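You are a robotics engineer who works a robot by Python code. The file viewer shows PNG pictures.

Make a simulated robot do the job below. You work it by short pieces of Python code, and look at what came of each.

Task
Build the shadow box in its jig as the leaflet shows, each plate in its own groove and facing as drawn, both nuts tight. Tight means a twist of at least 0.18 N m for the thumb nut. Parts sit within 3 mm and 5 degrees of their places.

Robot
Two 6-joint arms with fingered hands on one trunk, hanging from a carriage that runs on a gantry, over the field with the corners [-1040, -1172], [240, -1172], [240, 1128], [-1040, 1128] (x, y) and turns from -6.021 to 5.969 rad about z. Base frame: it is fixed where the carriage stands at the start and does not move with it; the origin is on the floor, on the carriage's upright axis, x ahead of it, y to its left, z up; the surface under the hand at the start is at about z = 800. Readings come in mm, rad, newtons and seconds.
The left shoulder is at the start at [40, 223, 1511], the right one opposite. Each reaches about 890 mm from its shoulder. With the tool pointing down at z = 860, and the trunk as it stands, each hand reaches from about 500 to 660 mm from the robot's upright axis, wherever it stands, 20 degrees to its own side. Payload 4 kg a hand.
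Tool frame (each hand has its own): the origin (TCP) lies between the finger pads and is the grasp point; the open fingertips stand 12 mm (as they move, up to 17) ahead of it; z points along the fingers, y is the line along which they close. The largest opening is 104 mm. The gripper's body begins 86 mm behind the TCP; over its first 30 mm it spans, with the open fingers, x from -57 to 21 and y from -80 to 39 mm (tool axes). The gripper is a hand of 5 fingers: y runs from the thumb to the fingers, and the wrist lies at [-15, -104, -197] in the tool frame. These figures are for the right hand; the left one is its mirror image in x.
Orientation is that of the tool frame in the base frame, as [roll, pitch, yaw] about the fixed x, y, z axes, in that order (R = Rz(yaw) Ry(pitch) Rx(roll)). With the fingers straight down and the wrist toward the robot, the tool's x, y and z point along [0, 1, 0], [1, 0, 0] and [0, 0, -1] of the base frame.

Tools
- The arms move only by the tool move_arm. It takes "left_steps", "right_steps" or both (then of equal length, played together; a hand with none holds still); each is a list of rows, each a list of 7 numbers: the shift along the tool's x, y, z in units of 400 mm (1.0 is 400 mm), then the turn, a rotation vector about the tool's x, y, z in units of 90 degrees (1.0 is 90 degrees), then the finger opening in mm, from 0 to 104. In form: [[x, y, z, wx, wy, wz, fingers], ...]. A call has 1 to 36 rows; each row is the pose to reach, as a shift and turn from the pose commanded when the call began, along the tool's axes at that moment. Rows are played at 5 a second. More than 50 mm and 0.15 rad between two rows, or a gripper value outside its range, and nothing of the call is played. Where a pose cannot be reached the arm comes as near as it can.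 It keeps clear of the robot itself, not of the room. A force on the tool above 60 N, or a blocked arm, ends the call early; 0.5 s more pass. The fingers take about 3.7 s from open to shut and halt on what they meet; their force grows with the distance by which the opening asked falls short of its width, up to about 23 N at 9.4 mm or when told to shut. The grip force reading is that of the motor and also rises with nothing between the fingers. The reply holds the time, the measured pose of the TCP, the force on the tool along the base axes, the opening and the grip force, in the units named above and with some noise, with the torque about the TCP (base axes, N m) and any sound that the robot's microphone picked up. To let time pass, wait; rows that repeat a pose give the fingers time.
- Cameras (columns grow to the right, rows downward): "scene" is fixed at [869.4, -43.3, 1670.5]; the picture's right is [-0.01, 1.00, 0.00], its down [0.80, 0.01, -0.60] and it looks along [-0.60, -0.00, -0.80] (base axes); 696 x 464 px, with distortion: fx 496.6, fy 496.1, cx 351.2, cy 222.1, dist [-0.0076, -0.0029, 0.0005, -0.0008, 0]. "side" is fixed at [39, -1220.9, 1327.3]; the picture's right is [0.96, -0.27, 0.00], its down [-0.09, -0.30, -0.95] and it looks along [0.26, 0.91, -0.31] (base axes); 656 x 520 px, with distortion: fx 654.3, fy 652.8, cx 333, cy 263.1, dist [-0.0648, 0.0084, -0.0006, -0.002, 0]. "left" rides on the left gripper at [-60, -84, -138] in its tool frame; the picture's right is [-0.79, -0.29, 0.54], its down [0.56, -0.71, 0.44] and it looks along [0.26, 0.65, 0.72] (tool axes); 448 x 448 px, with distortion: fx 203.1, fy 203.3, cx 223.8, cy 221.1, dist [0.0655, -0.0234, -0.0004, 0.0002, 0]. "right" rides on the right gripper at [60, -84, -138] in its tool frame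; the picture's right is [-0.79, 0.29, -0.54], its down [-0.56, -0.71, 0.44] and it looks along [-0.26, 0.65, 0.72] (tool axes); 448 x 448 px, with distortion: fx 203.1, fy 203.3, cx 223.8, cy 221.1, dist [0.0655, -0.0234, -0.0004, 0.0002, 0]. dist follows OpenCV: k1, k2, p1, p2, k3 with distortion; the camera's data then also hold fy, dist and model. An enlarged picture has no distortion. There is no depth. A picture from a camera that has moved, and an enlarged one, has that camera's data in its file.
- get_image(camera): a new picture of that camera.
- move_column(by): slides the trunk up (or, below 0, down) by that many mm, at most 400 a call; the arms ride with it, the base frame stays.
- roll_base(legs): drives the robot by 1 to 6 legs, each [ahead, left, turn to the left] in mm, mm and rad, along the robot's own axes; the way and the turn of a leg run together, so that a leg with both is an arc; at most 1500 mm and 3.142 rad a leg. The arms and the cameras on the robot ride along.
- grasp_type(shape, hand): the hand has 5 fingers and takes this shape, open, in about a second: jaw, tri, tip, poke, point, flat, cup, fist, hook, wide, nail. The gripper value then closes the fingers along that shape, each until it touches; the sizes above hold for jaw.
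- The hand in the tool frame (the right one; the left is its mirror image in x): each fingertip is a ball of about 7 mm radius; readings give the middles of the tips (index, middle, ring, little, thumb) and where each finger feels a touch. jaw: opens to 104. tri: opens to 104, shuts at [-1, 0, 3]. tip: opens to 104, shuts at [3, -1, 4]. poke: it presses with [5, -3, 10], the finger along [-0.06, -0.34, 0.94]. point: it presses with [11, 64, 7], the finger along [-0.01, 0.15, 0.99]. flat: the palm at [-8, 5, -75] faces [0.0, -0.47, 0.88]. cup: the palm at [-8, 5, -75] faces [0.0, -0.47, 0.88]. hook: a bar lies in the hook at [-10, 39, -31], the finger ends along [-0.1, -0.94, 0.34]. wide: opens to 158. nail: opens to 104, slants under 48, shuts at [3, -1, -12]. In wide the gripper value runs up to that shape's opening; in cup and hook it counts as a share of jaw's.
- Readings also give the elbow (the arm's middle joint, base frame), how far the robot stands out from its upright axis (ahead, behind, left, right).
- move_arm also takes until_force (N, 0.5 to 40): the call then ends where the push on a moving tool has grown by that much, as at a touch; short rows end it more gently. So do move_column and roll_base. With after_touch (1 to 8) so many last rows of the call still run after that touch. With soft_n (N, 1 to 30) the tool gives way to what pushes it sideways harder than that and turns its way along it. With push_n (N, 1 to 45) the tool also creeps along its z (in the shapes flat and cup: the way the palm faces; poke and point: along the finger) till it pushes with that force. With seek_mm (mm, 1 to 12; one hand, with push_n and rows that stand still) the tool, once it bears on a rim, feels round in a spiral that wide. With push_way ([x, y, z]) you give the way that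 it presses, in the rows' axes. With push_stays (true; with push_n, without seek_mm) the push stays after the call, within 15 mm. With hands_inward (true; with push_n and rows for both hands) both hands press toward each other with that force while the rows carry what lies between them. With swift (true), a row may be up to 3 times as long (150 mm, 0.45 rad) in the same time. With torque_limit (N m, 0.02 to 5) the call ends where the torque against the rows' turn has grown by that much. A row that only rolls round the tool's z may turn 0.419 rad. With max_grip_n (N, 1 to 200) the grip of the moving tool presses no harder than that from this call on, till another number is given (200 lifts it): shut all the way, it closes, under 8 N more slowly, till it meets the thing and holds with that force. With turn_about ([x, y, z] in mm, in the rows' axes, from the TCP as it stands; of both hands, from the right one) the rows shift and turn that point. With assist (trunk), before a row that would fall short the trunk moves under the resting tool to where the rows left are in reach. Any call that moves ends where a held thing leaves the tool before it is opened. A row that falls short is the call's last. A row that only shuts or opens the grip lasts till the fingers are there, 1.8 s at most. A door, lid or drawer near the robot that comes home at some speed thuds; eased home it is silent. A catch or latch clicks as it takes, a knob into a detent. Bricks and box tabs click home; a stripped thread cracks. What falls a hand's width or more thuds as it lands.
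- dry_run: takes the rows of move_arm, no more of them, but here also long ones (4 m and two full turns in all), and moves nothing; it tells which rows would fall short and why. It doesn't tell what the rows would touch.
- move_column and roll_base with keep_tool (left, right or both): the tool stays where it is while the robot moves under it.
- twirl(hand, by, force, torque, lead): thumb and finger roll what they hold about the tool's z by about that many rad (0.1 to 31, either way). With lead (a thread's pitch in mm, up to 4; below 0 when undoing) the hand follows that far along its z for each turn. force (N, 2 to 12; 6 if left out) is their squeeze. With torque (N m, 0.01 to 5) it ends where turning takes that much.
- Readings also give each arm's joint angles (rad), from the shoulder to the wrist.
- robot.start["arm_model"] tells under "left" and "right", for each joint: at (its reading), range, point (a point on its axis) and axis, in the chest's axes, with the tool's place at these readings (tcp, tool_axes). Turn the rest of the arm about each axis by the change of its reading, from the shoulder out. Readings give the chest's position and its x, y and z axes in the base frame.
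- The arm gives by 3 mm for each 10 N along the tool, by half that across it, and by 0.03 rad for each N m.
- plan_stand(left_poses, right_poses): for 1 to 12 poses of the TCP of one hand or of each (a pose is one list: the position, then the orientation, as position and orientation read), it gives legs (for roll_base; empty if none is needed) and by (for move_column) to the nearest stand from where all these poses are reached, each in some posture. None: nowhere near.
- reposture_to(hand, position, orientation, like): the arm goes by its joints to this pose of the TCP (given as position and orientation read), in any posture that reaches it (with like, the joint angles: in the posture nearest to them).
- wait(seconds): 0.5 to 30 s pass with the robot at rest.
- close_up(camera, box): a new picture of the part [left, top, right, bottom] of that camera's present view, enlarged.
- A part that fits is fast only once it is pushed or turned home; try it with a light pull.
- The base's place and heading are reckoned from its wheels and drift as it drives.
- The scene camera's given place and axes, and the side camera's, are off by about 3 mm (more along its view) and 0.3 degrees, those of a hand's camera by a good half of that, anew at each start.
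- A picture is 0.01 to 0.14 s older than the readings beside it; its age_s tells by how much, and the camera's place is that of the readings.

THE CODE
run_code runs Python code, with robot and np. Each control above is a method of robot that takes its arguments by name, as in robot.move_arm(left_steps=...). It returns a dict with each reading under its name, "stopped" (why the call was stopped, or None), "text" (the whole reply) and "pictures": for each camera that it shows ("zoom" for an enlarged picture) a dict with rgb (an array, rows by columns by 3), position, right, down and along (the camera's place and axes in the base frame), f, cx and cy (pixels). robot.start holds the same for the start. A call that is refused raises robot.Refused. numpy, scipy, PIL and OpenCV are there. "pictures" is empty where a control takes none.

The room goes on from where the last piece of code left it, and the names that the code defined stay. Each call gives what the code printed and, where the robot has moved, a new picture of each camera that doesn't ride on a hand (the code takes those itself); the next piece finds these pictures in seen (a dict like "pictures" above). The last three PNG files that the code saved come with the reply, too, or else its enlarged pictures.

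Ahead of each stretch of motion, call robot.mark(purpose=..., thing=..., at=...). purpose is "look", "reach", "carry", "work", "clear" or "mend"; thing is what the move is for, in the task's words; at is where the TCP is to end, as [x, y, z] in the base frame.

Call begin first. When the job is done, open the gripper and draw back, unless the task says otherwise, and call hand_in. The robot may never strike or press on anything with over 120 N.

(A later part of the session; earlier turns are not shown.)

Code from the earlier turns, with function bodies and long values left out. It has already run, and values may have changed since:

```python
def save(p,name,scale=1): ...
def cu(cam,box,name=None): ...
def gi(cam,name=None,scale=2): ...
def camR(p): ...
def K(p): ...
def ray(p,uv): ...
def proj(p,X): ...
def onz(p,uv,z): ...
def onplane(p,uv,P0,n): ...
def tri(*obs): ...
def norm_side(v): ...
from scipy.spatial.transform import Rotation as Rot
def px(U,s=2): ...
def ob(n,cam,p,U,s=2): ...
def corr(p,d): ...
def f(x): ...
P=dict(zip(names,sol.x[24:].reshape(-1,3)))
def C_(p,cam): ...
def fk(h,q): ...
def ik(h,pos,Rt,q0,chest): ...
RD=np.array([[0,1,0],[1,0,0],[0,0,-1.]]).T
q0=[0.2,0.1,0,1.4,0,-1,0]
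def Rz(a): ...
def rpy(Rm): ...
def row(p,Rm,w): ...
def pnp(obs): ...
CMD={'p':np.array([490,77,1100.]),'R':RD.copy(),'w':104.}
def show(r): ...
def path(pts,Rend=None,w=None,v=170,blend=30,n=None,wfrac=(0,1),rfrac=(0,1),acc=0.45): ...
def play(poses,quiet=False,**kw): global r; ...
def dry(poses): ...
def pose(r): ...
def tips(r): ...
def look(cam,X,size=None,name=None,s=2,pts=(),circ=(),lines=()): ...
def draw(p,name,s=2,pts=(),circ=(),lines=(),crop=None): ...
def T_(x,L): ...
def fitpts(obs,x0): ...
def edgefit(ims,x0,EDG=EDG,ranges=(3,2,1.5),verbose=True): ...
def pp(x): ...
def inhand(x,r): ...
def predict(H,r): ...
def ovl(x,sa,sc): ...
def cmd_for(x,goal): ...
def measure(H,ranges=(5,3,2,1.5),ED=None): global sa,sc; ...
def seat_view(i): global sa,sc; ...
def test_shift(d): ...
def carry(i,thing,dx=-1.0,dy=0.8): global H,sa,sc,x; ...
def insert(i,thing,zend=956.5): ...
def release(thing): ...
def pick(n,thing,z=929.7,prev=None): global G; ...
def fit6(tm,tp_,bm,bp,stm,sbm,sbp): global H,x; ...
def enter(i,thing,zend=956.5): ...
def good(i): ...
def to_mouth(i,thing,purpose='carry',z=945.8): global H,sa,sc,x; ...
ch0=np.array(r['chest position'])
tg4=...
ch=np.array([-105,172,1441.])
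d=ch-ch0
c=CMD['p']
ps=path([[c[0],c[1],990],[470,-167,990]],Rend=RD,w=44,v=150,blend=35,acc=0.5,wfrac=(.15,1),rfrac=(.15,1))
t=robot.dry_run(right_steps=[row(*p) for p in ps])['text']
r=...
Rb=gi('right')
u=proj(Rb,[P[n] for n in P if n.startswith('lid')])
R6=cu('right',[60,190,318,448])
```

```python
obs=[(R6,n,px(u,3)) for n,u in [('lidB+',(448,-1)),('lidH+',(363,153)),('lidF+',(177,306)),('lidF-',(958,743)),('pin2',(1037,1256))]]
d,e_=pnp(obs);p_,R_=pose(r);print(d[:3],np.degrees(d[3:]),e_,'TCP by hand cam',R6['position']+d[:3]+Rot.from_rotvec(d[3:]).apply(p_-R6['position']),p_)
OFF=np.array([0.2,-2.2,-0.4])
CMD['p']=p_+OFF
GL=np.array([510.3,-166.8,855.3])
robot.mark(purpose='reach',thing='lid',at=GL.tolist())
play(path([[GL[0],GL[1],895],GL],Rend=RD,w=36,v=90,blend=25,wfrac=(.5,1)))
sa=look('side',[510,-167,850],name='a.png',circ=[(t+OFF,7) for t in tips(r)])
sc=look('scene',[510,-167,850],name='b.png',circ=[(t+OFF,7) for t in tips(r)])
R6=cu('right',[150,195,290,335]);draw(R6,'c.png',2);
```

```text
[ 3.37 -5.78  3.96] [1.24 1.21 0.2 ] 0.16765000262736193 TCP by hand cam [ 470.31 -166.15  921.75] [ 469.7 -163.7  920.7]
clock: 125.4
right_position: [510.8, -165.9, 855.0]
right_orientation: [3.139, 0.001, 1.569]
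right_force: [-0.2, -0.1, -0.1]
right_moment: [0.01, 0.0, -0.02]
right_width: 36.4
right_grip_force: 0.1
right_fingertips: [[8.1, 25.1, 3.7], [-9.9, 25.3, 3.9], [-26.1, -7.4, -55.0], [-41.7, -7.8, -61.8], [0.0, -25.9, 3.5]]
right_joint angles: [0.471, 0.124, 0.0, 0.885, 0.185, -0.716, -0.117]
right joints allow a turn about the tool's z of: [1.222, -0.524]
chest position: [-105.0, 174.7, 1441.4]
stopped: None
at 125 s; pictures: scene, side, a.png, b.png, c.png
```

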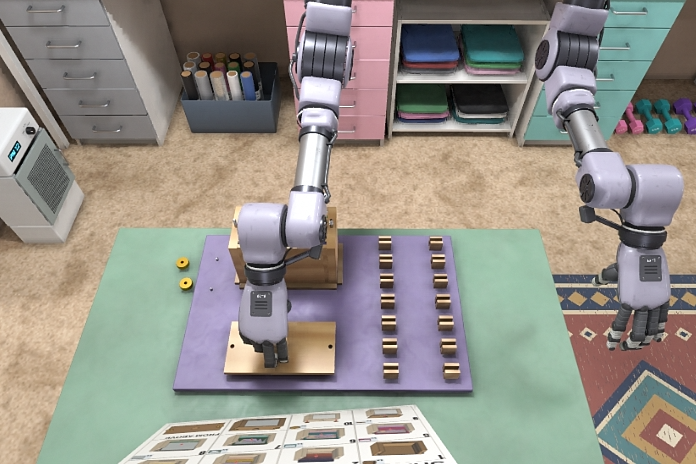

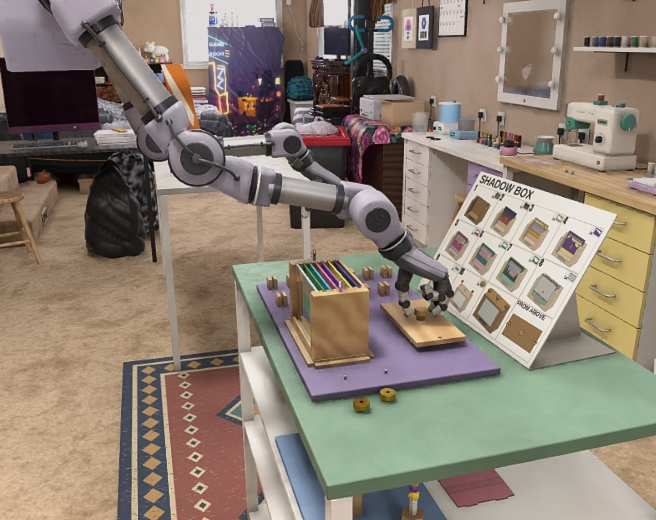

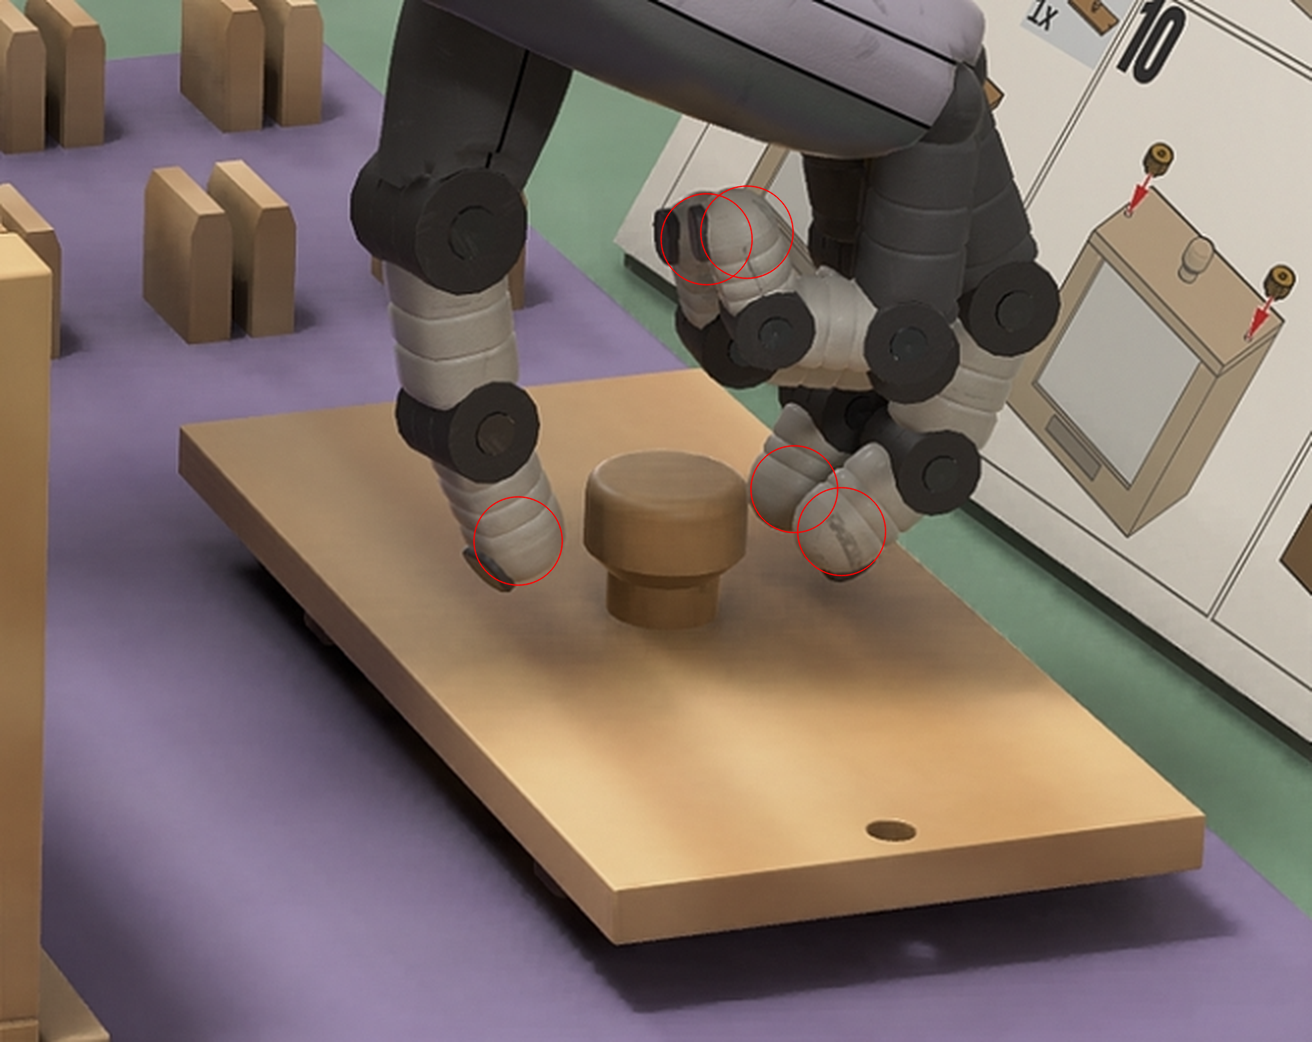

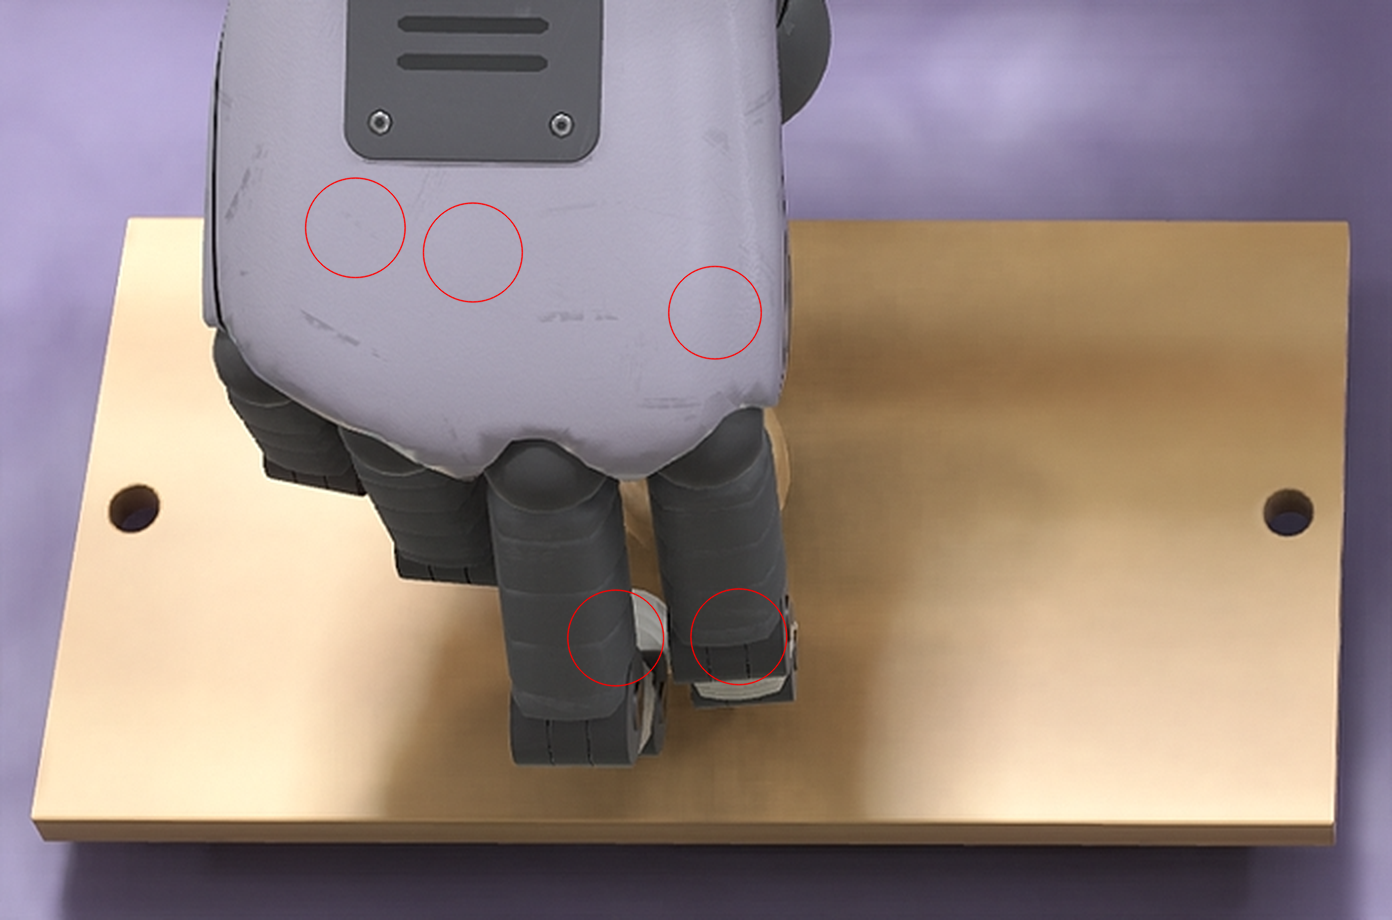

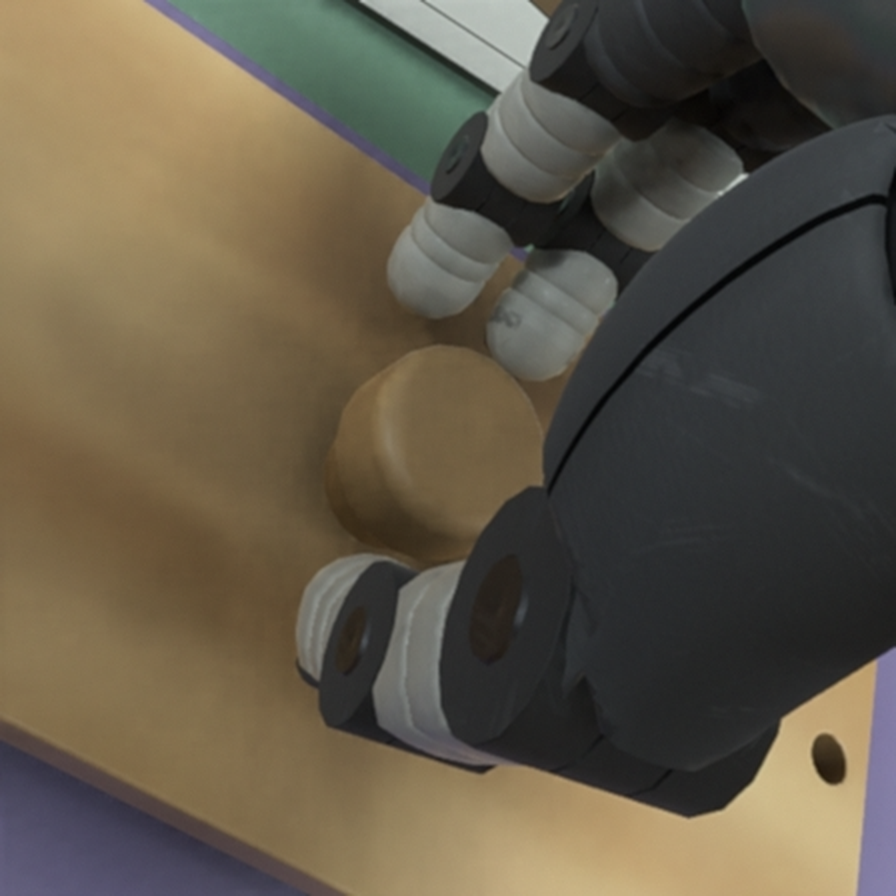

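```python
CMD['p']=CMD['p']+[0.5,-1.0,-0.4]
GL=np.array([510.0,-166.8,855.3])
play([(GL,RD,30),(GL,RD,0)],max_grip_n=16)
LP=[P[n] for n in P if n.startswith('lid')]
sa=look('side',[510,-167,850],name='a.png',pts=LP)
sc=look('scene',[510,-167,850],name='b.png',pts=LP)
```

```text
clock: 127.3
right_position: [509.2, -163.8, 855.2]
right_orientation: [3.139, 0.001, 1.571]
right_force: [-0.7, 1.1, 0.6]
right_moment: [-0.02, -0.03, 0.0]
right_width: 18.7
right_grip_force: 12.6
right_fingertips: [[6.6, 14.4, 4.7], [-10.0, 15.7, 3.9], [-25.9, -6.9, -61.2], [-42.1, -9.5, -65.5], [-0.1, -18.0, 3.8]]
right_touch: [[4.5, 9.7, 4.1], [-7.5, 10.9, 3.8], -, -, [-0.4, -12.3, 3.0]]
right_joint angles: [0.464, 0.122, 0.0, 0.895, 0.18, -0.721, -0.113]
right joints allow a turn about the tool's z of: [1.222, -0.698]
chest position: [-105.1, 174.8, 1441.4]
stopped: None
at 127 s; pictures: scene, side, a.png, b.png
```

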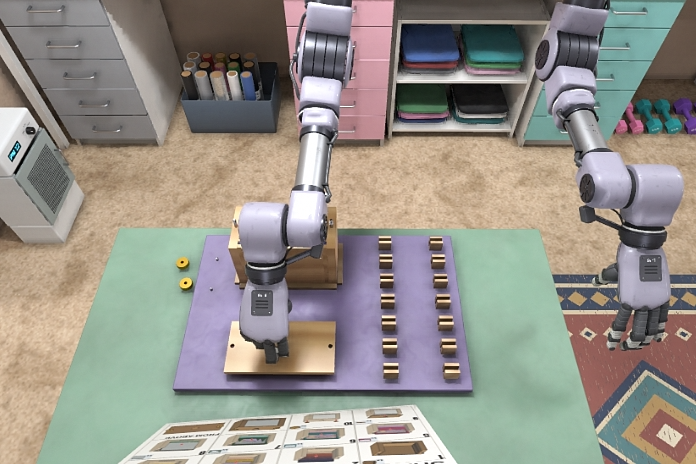

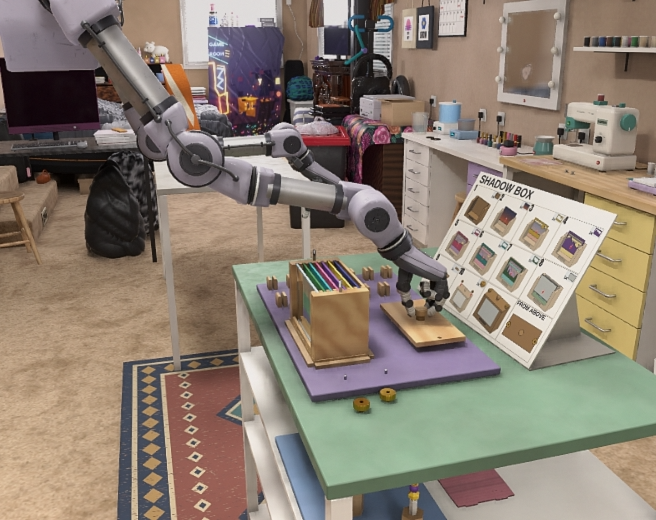

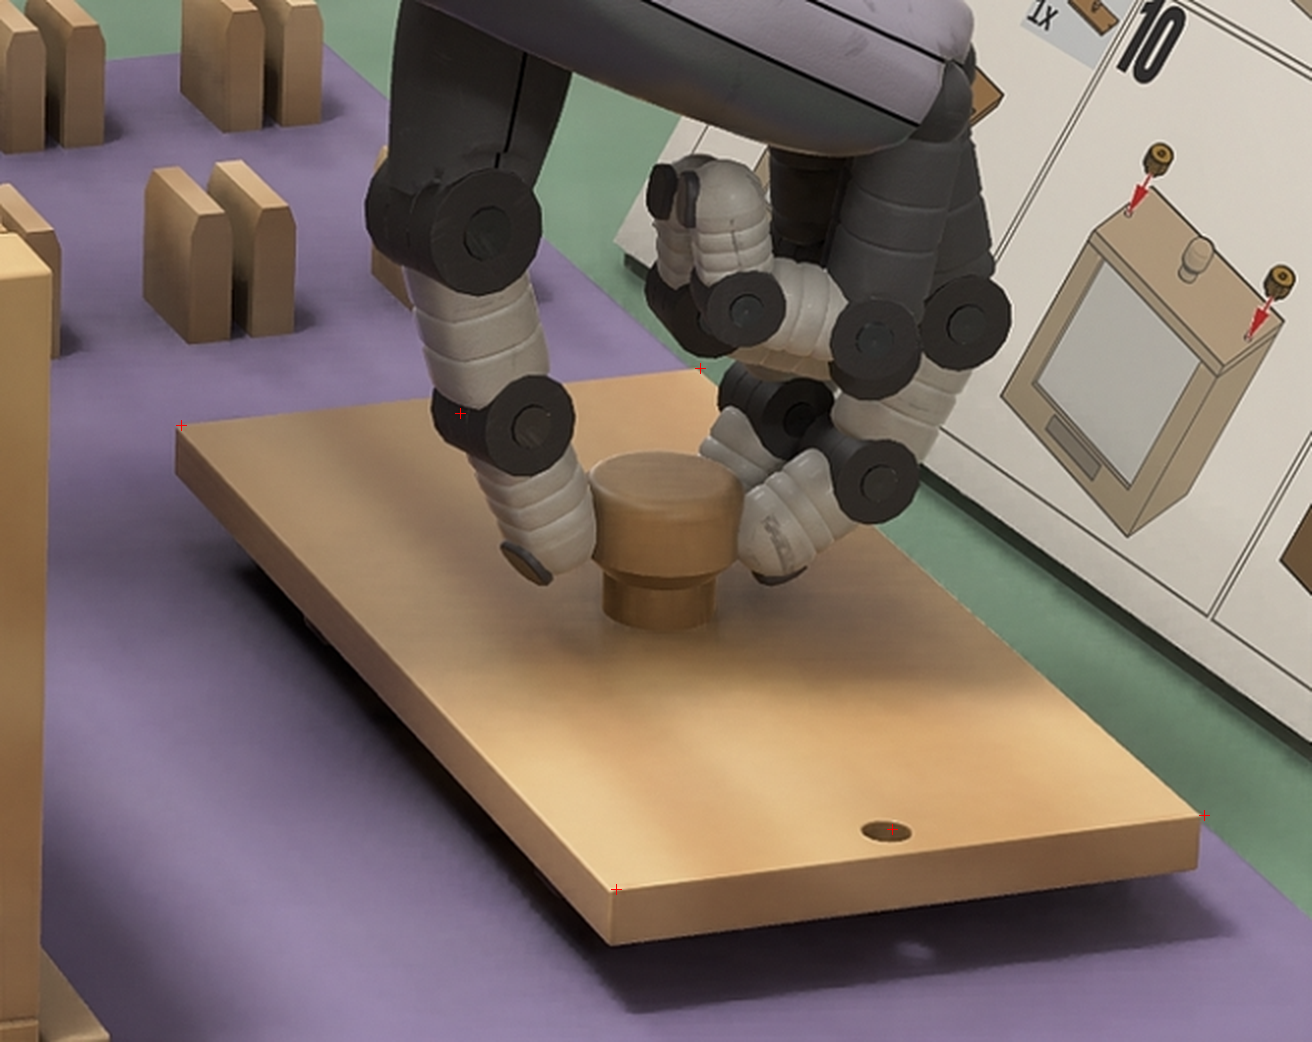

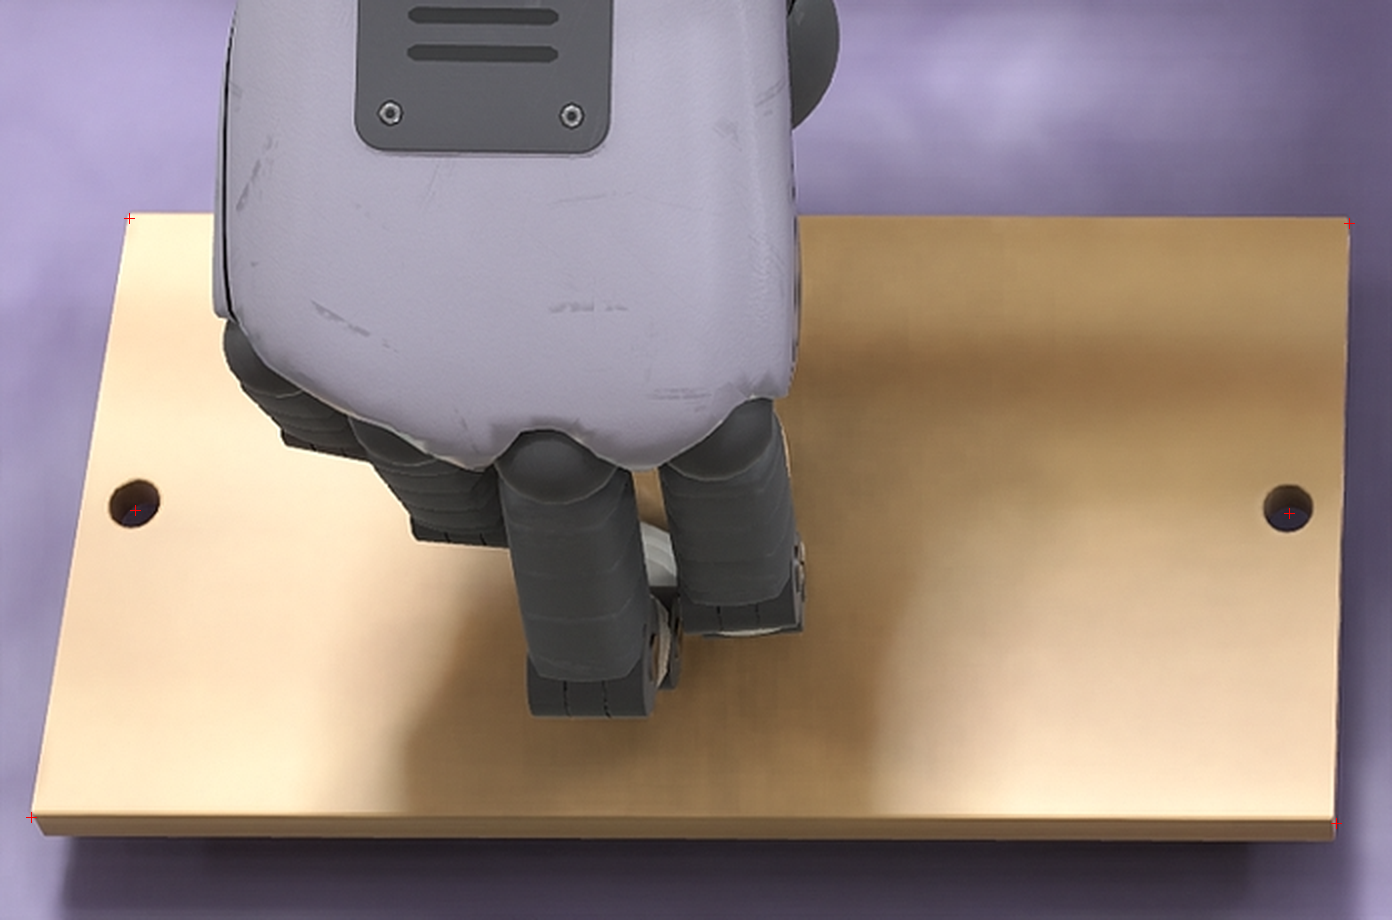

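```python
tgt=np.array([325.4+0.2,-166.9,1001])
robot.mark(purpose='carry',thing='lid',at=tgt.tolist())
ps=path([[GL[0],GL[1],1015],[tgt[0],tgt[1],1015],tgt],v=140,blend=[70,14],acc=0.6)
dry(ps);play(ps)
sa=look('side',[325,-168,968],name='a.png')
sc=look('scene',[325,-168,968],name='b.png',size=1.1)
```

```text
every row is in reach
right fingertips at the last pose, as now bent (base frame): [[339.0, -158.0, 998.0], [341.0, -175.0, 998.0], [319.0, -191.0, 1063.0], [316.0, -207.0, 1068.0], [307.0, -165.0, 999.0]]
clock: 130.8
right_position: [324.9, -164.9, 1003.1]
right_orientation: [3.139, 0.001, 1.571]
right_force: [-0.1, -0.3, -0.2]
right_moment: [0.02, 0.01, 0.0]
right_width: 16.9
right_grip_force: 16.5
right_fingertips: [[6.6, 14.4, 4.7], [-10.0, 15.7, 3.9], [-27.4, -4.5, -65.1], [-43.7, -7.3, -70.4], [-0.1, -17.8, 2.8]]
right_touch: [[3.9, 10.0, 4.1], [-7.7, 11.7, 3.6], -, -, [-1.0, -12.3, 3.7]]
right_joint angles: [-0.157, 0.333, 0.0, 2.103, 0.237, -1.279, 0.175]
right joints allow a turn about the tool's z of: [1.92, -1.745]
chest position: [-105.1, 174.6, 1441.4]
stopped: None
at 131 s; pictures: scene, side, a.png, b.png
```

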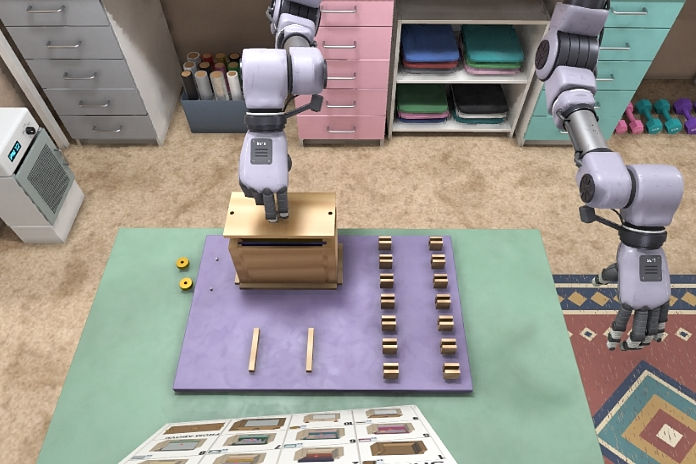

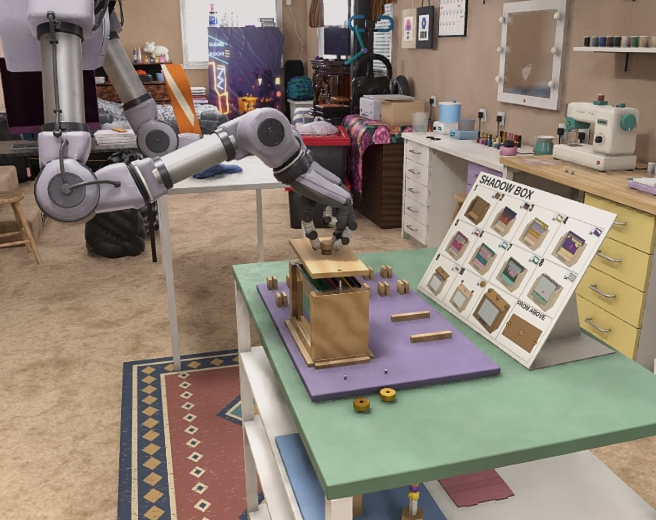

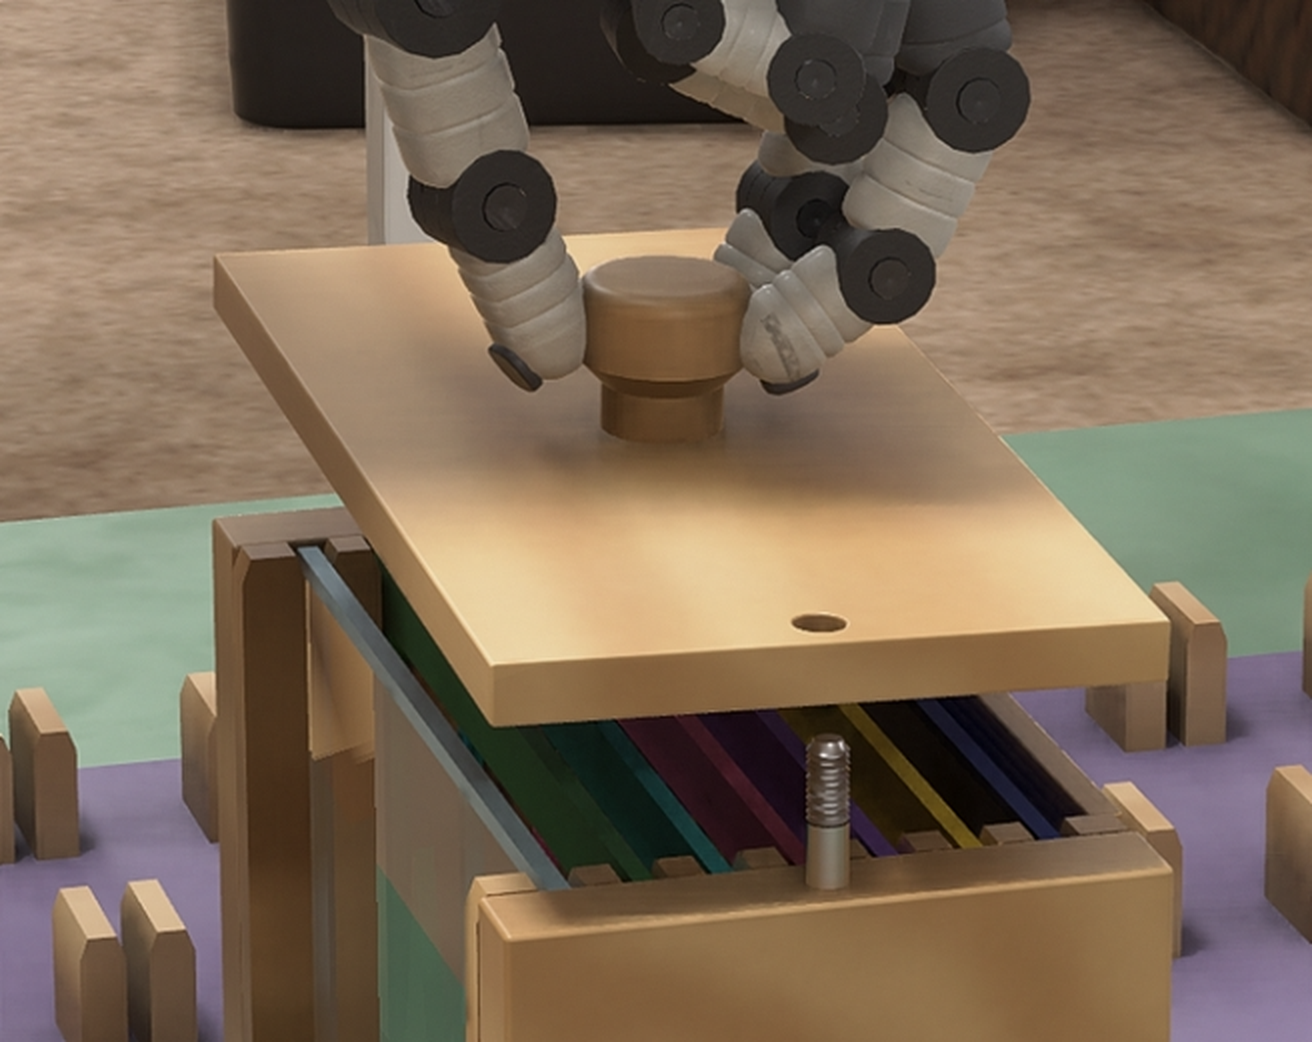

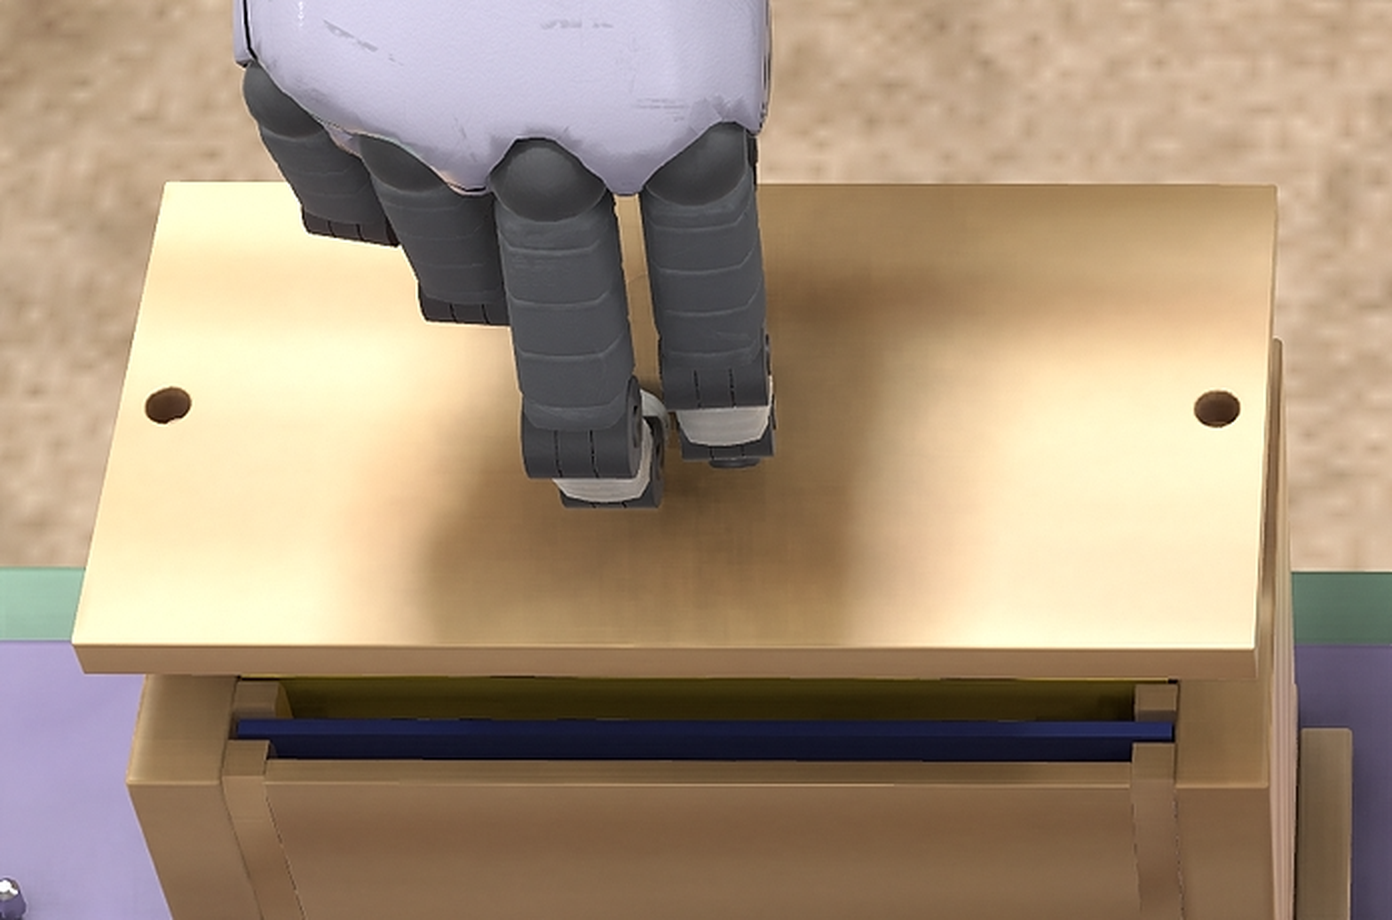

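```python
a_,b_=47.6,95.05
EL={'scene':[((-a_,-92,9),(-a_,-75,9)),((-a_,15,9),(-a_,92,9)),((-44,-b_,9),(44,-b_,9)),((-44,b_,9),(-18,b_,9)),((a_,-92,9),(a_,92,9))],
    'side':[((-a_,b_,9),(-15,b_,9)),((a_,-90,9),(a_,20,9)),((-44,-b_,0),(30,-b_,0)),((-a_,-90,0),(-a_,90,0)),((a_,-b_,1),(a_,-b_,8)),((-a_,b_,1),(-a_,b_,8))]}
def pl(x): print('lid',x[:3],np.degrees(x[3:]),'holes',T_(x,[(0,-87,0),(0,87,0)]).ravel())
x=fitpts([(sc,(-a_,-b_,9),(164,182)),(sc,(-a_,b_,9),(1276,185)),(sc,(a_,-b_,9),(72,642)),(sc,(a_,b_,9),(1255,647)),(sc,(0,-87,9),(168,405)),(sc,(0,87,9),(1217.5,409)),(sa,(-a_,b_,9),(215,255)),(sa,(-a_,-b_,9),(492,665)),(sa,(a_,-b_,9),(1170,620)),(sa,(0,-87,9),(819,622))],[325,-168,972,0,0,0]);pl(x)
xe=edgefit({'scene':sc,'side':sa},x,EDG=EL,ranges=(2,1.5));pl(xe)
x=(x+xe)/2
BC=(P['stud-']+P['stud+'])/2
p1,R1_=cmd_for(x,[BC[0],BC[1],966.3])
robot.mark(purpose='carry',thing='lid',at=p1.tolist())
play(path([p1],Rend=R1_,n=3,acc=0.2),quiet=True)
sa=look('side',[325,-168,965]);sc=look('scene',[325,-168,965],size=1.1)
x=edgefit({'scene':sc,'side':sa},[BC[0],BC[1],966.3,0,0,0],EDG=EL,ranges=(4,2.5,1.5,1.5));pl(x)
draw(sa,'a.png',lines=[T_(x,e) for e in EL['side']],pts=T_(x,[(0,-87,9),(0,-87,0)]));draw(sc,'b.png',lines=[T_(x,e) for e in EL['scene']],pts=T_(x,[(0,-87,9),(0,87,9)]));
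```

```text
rms px 0.4871285426047353
lid [ 325.15 -168.26  974.32] [ 1.11  1.32 -0.83] holes [ 323.87 -255.23  972.65  326.42  -81.28  975.98]
edges [('7/7', 1.28), ('27/27', 0.26), ('31/31', 0.03), ('9/10', 0.04), ('63/63', -0.23), ('11/12', 0.24), ('37/38', -0.5), ('25/26', 0.05), ('60/62', 0.27), ('4/4', -0.84), ('3/4', 0.28)] rms 0.47
lid [ 325.2  -168.32  974.36] [ 1.15  1.48 -0.8 ] holes [ 323.96 -255.29  972.62  326.44  -81.34  976.1 ]
edges [('7/7', 0.7), ('27/27', 0.47), ('31/31', -0.02), ('10/10', -0.02), ('63/63', -0.27), ('12/12', 0.21), ('35/38', -0.79), ('26/26', -0.01), ('62/62', 0.23), ('2/4', -1.06), ('3/4', -0.01)] rms 0.5
lid [ 325.36 -168.28  965.22] [ 0.01  0.46 -0.07] holes [ 325.25 -255.28  965.21  325.47  -81.28  965.23]
at 132 s; pictures: scene, side, a.png, b.png
```

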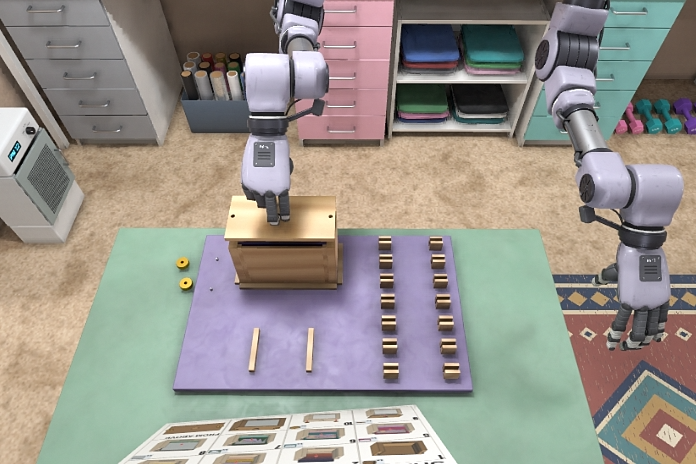

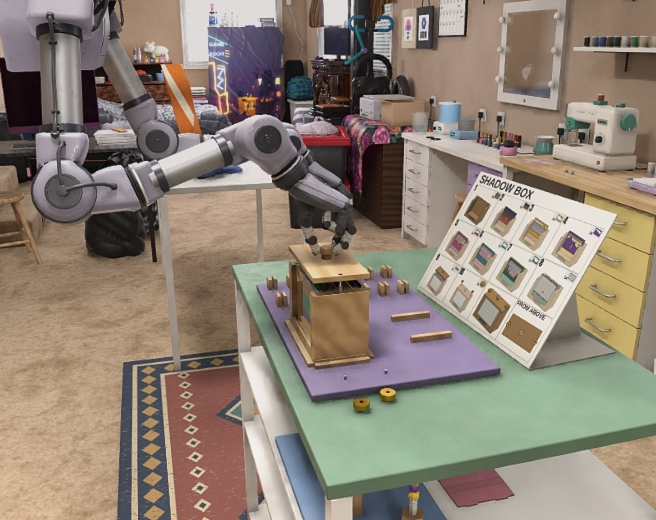

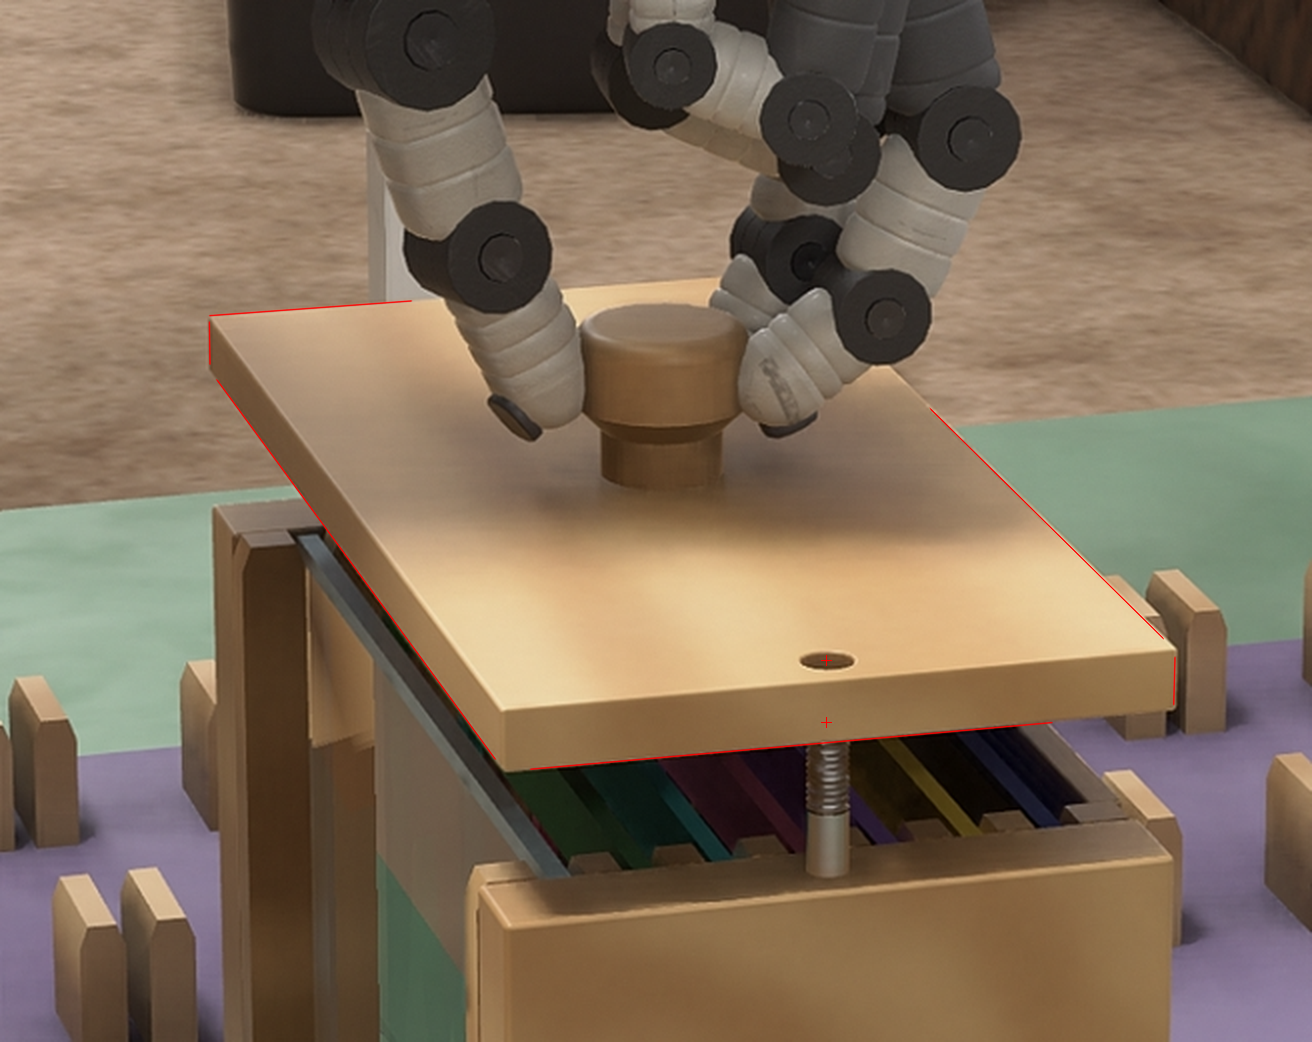

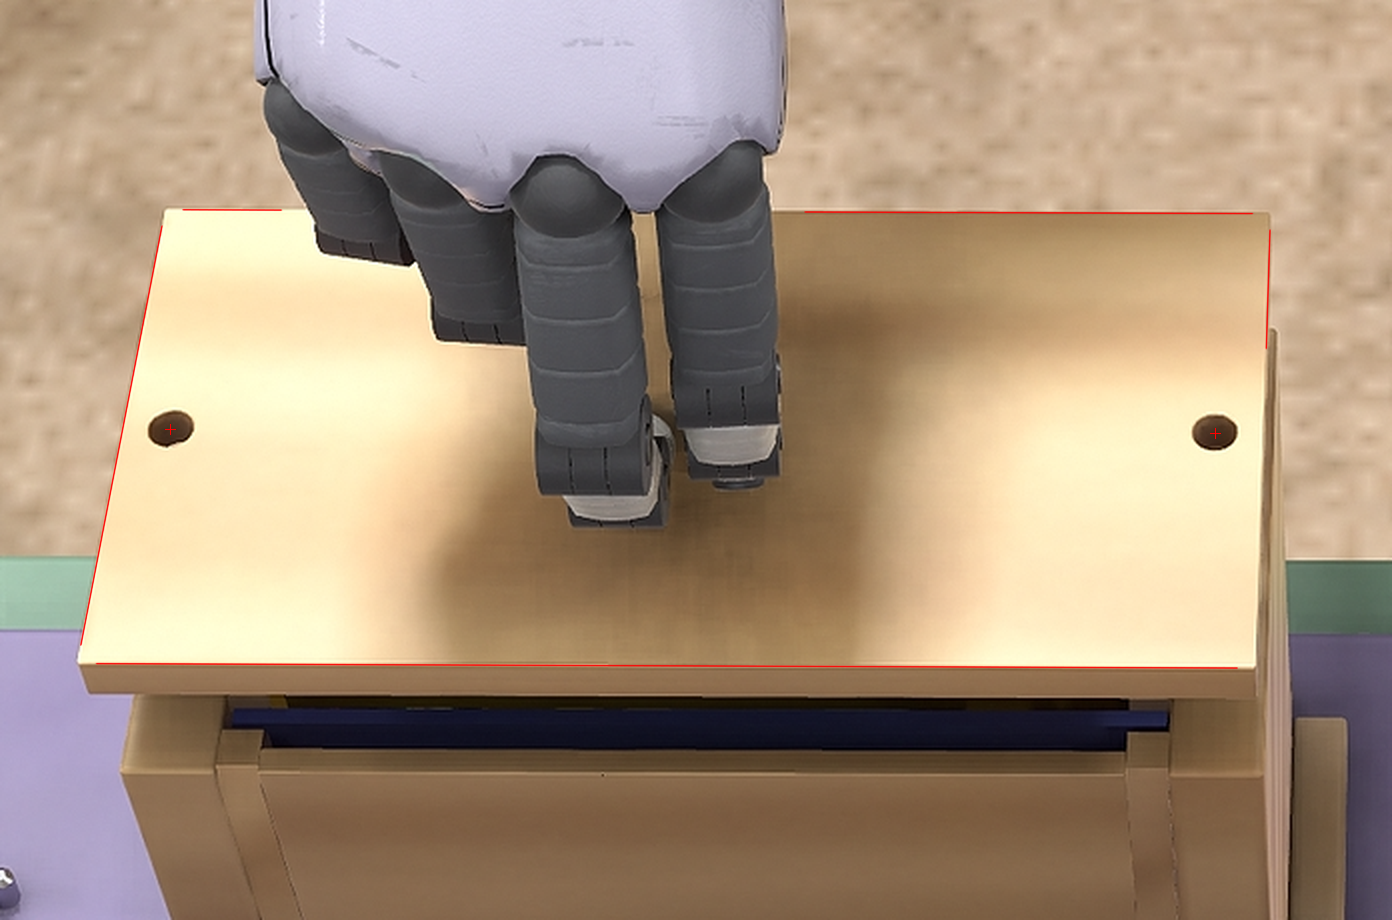

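```python
def play(poses,quiet=False,**kw):
    global r
    r=robot.move_arm(right_steps=[row(*p) for p in poses],**kw)
    CMD['p'],CMD['R'],CMD['w']=np.array(poses[-1][0],float),poses[-1][1],poses[-1][2]
    if r['stopped'] or 'push_n' in kw:   # guarded moves here are vertical
        CMD['p'][2]=r['right_position'][2]+OFF[2]
    if not quiet or r['stopped']: show(r)
    return r
p1,R1_=cmd_for(x,[BC[0],BC[1],964.8])
robot.mark(purpose='carry',thing='lid',at=(p1+[0,0,-22]).tolist())
play([(p1+[0,0,-d],R1_,0) for d in (0,2,5,9,13,17,20,22,23.5)],until_force=4)
LS=[(BC[0]+s*a_,BC[1]+t*b_,952.05) for s in(-1,1) for t in(-1,1)]
sa=look('side',[325,-168,950],name='a.png',pts=LS);sc=look('scene',[325,-168,950],size=1.1,name='b.png',pts=LS)
```

```text
clock: 133.9
right_position: [325.2, -163.5, 971.4]
right_orientation: [3.112, 0.025, 1.582]
right_force: [-1.0, 1.0, 2.2]
right_moment: [0.01, 0.07, 0.01]
right_width: 17.2
right_grip_force: 15.9
right_fingertips: [[6.6, 14.4, 4.7], [-10.2, 15.2, 4.4], [-27.4, -4.5, -65.1], [-43.7, -7.3, -70.4], [-0.1, -17.8, 2.8]]
right_touch: [[3.5, 9.4, 4.2], [-8.1, 10.5, 4.0], -, -, [-1.5, -11.7, 3.2]]
right_joint angles: [-0.187, 0.281, 0.0, 2.028, 0.187, -1.154, 0.115]
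right joints allow a turn about the tool's z of: [2.094, -1.92]
chest position: [-105.1, 174.7, 1441.5]
stopped: None
at 134 s; pictures: scene, side, a.png, b.png
```

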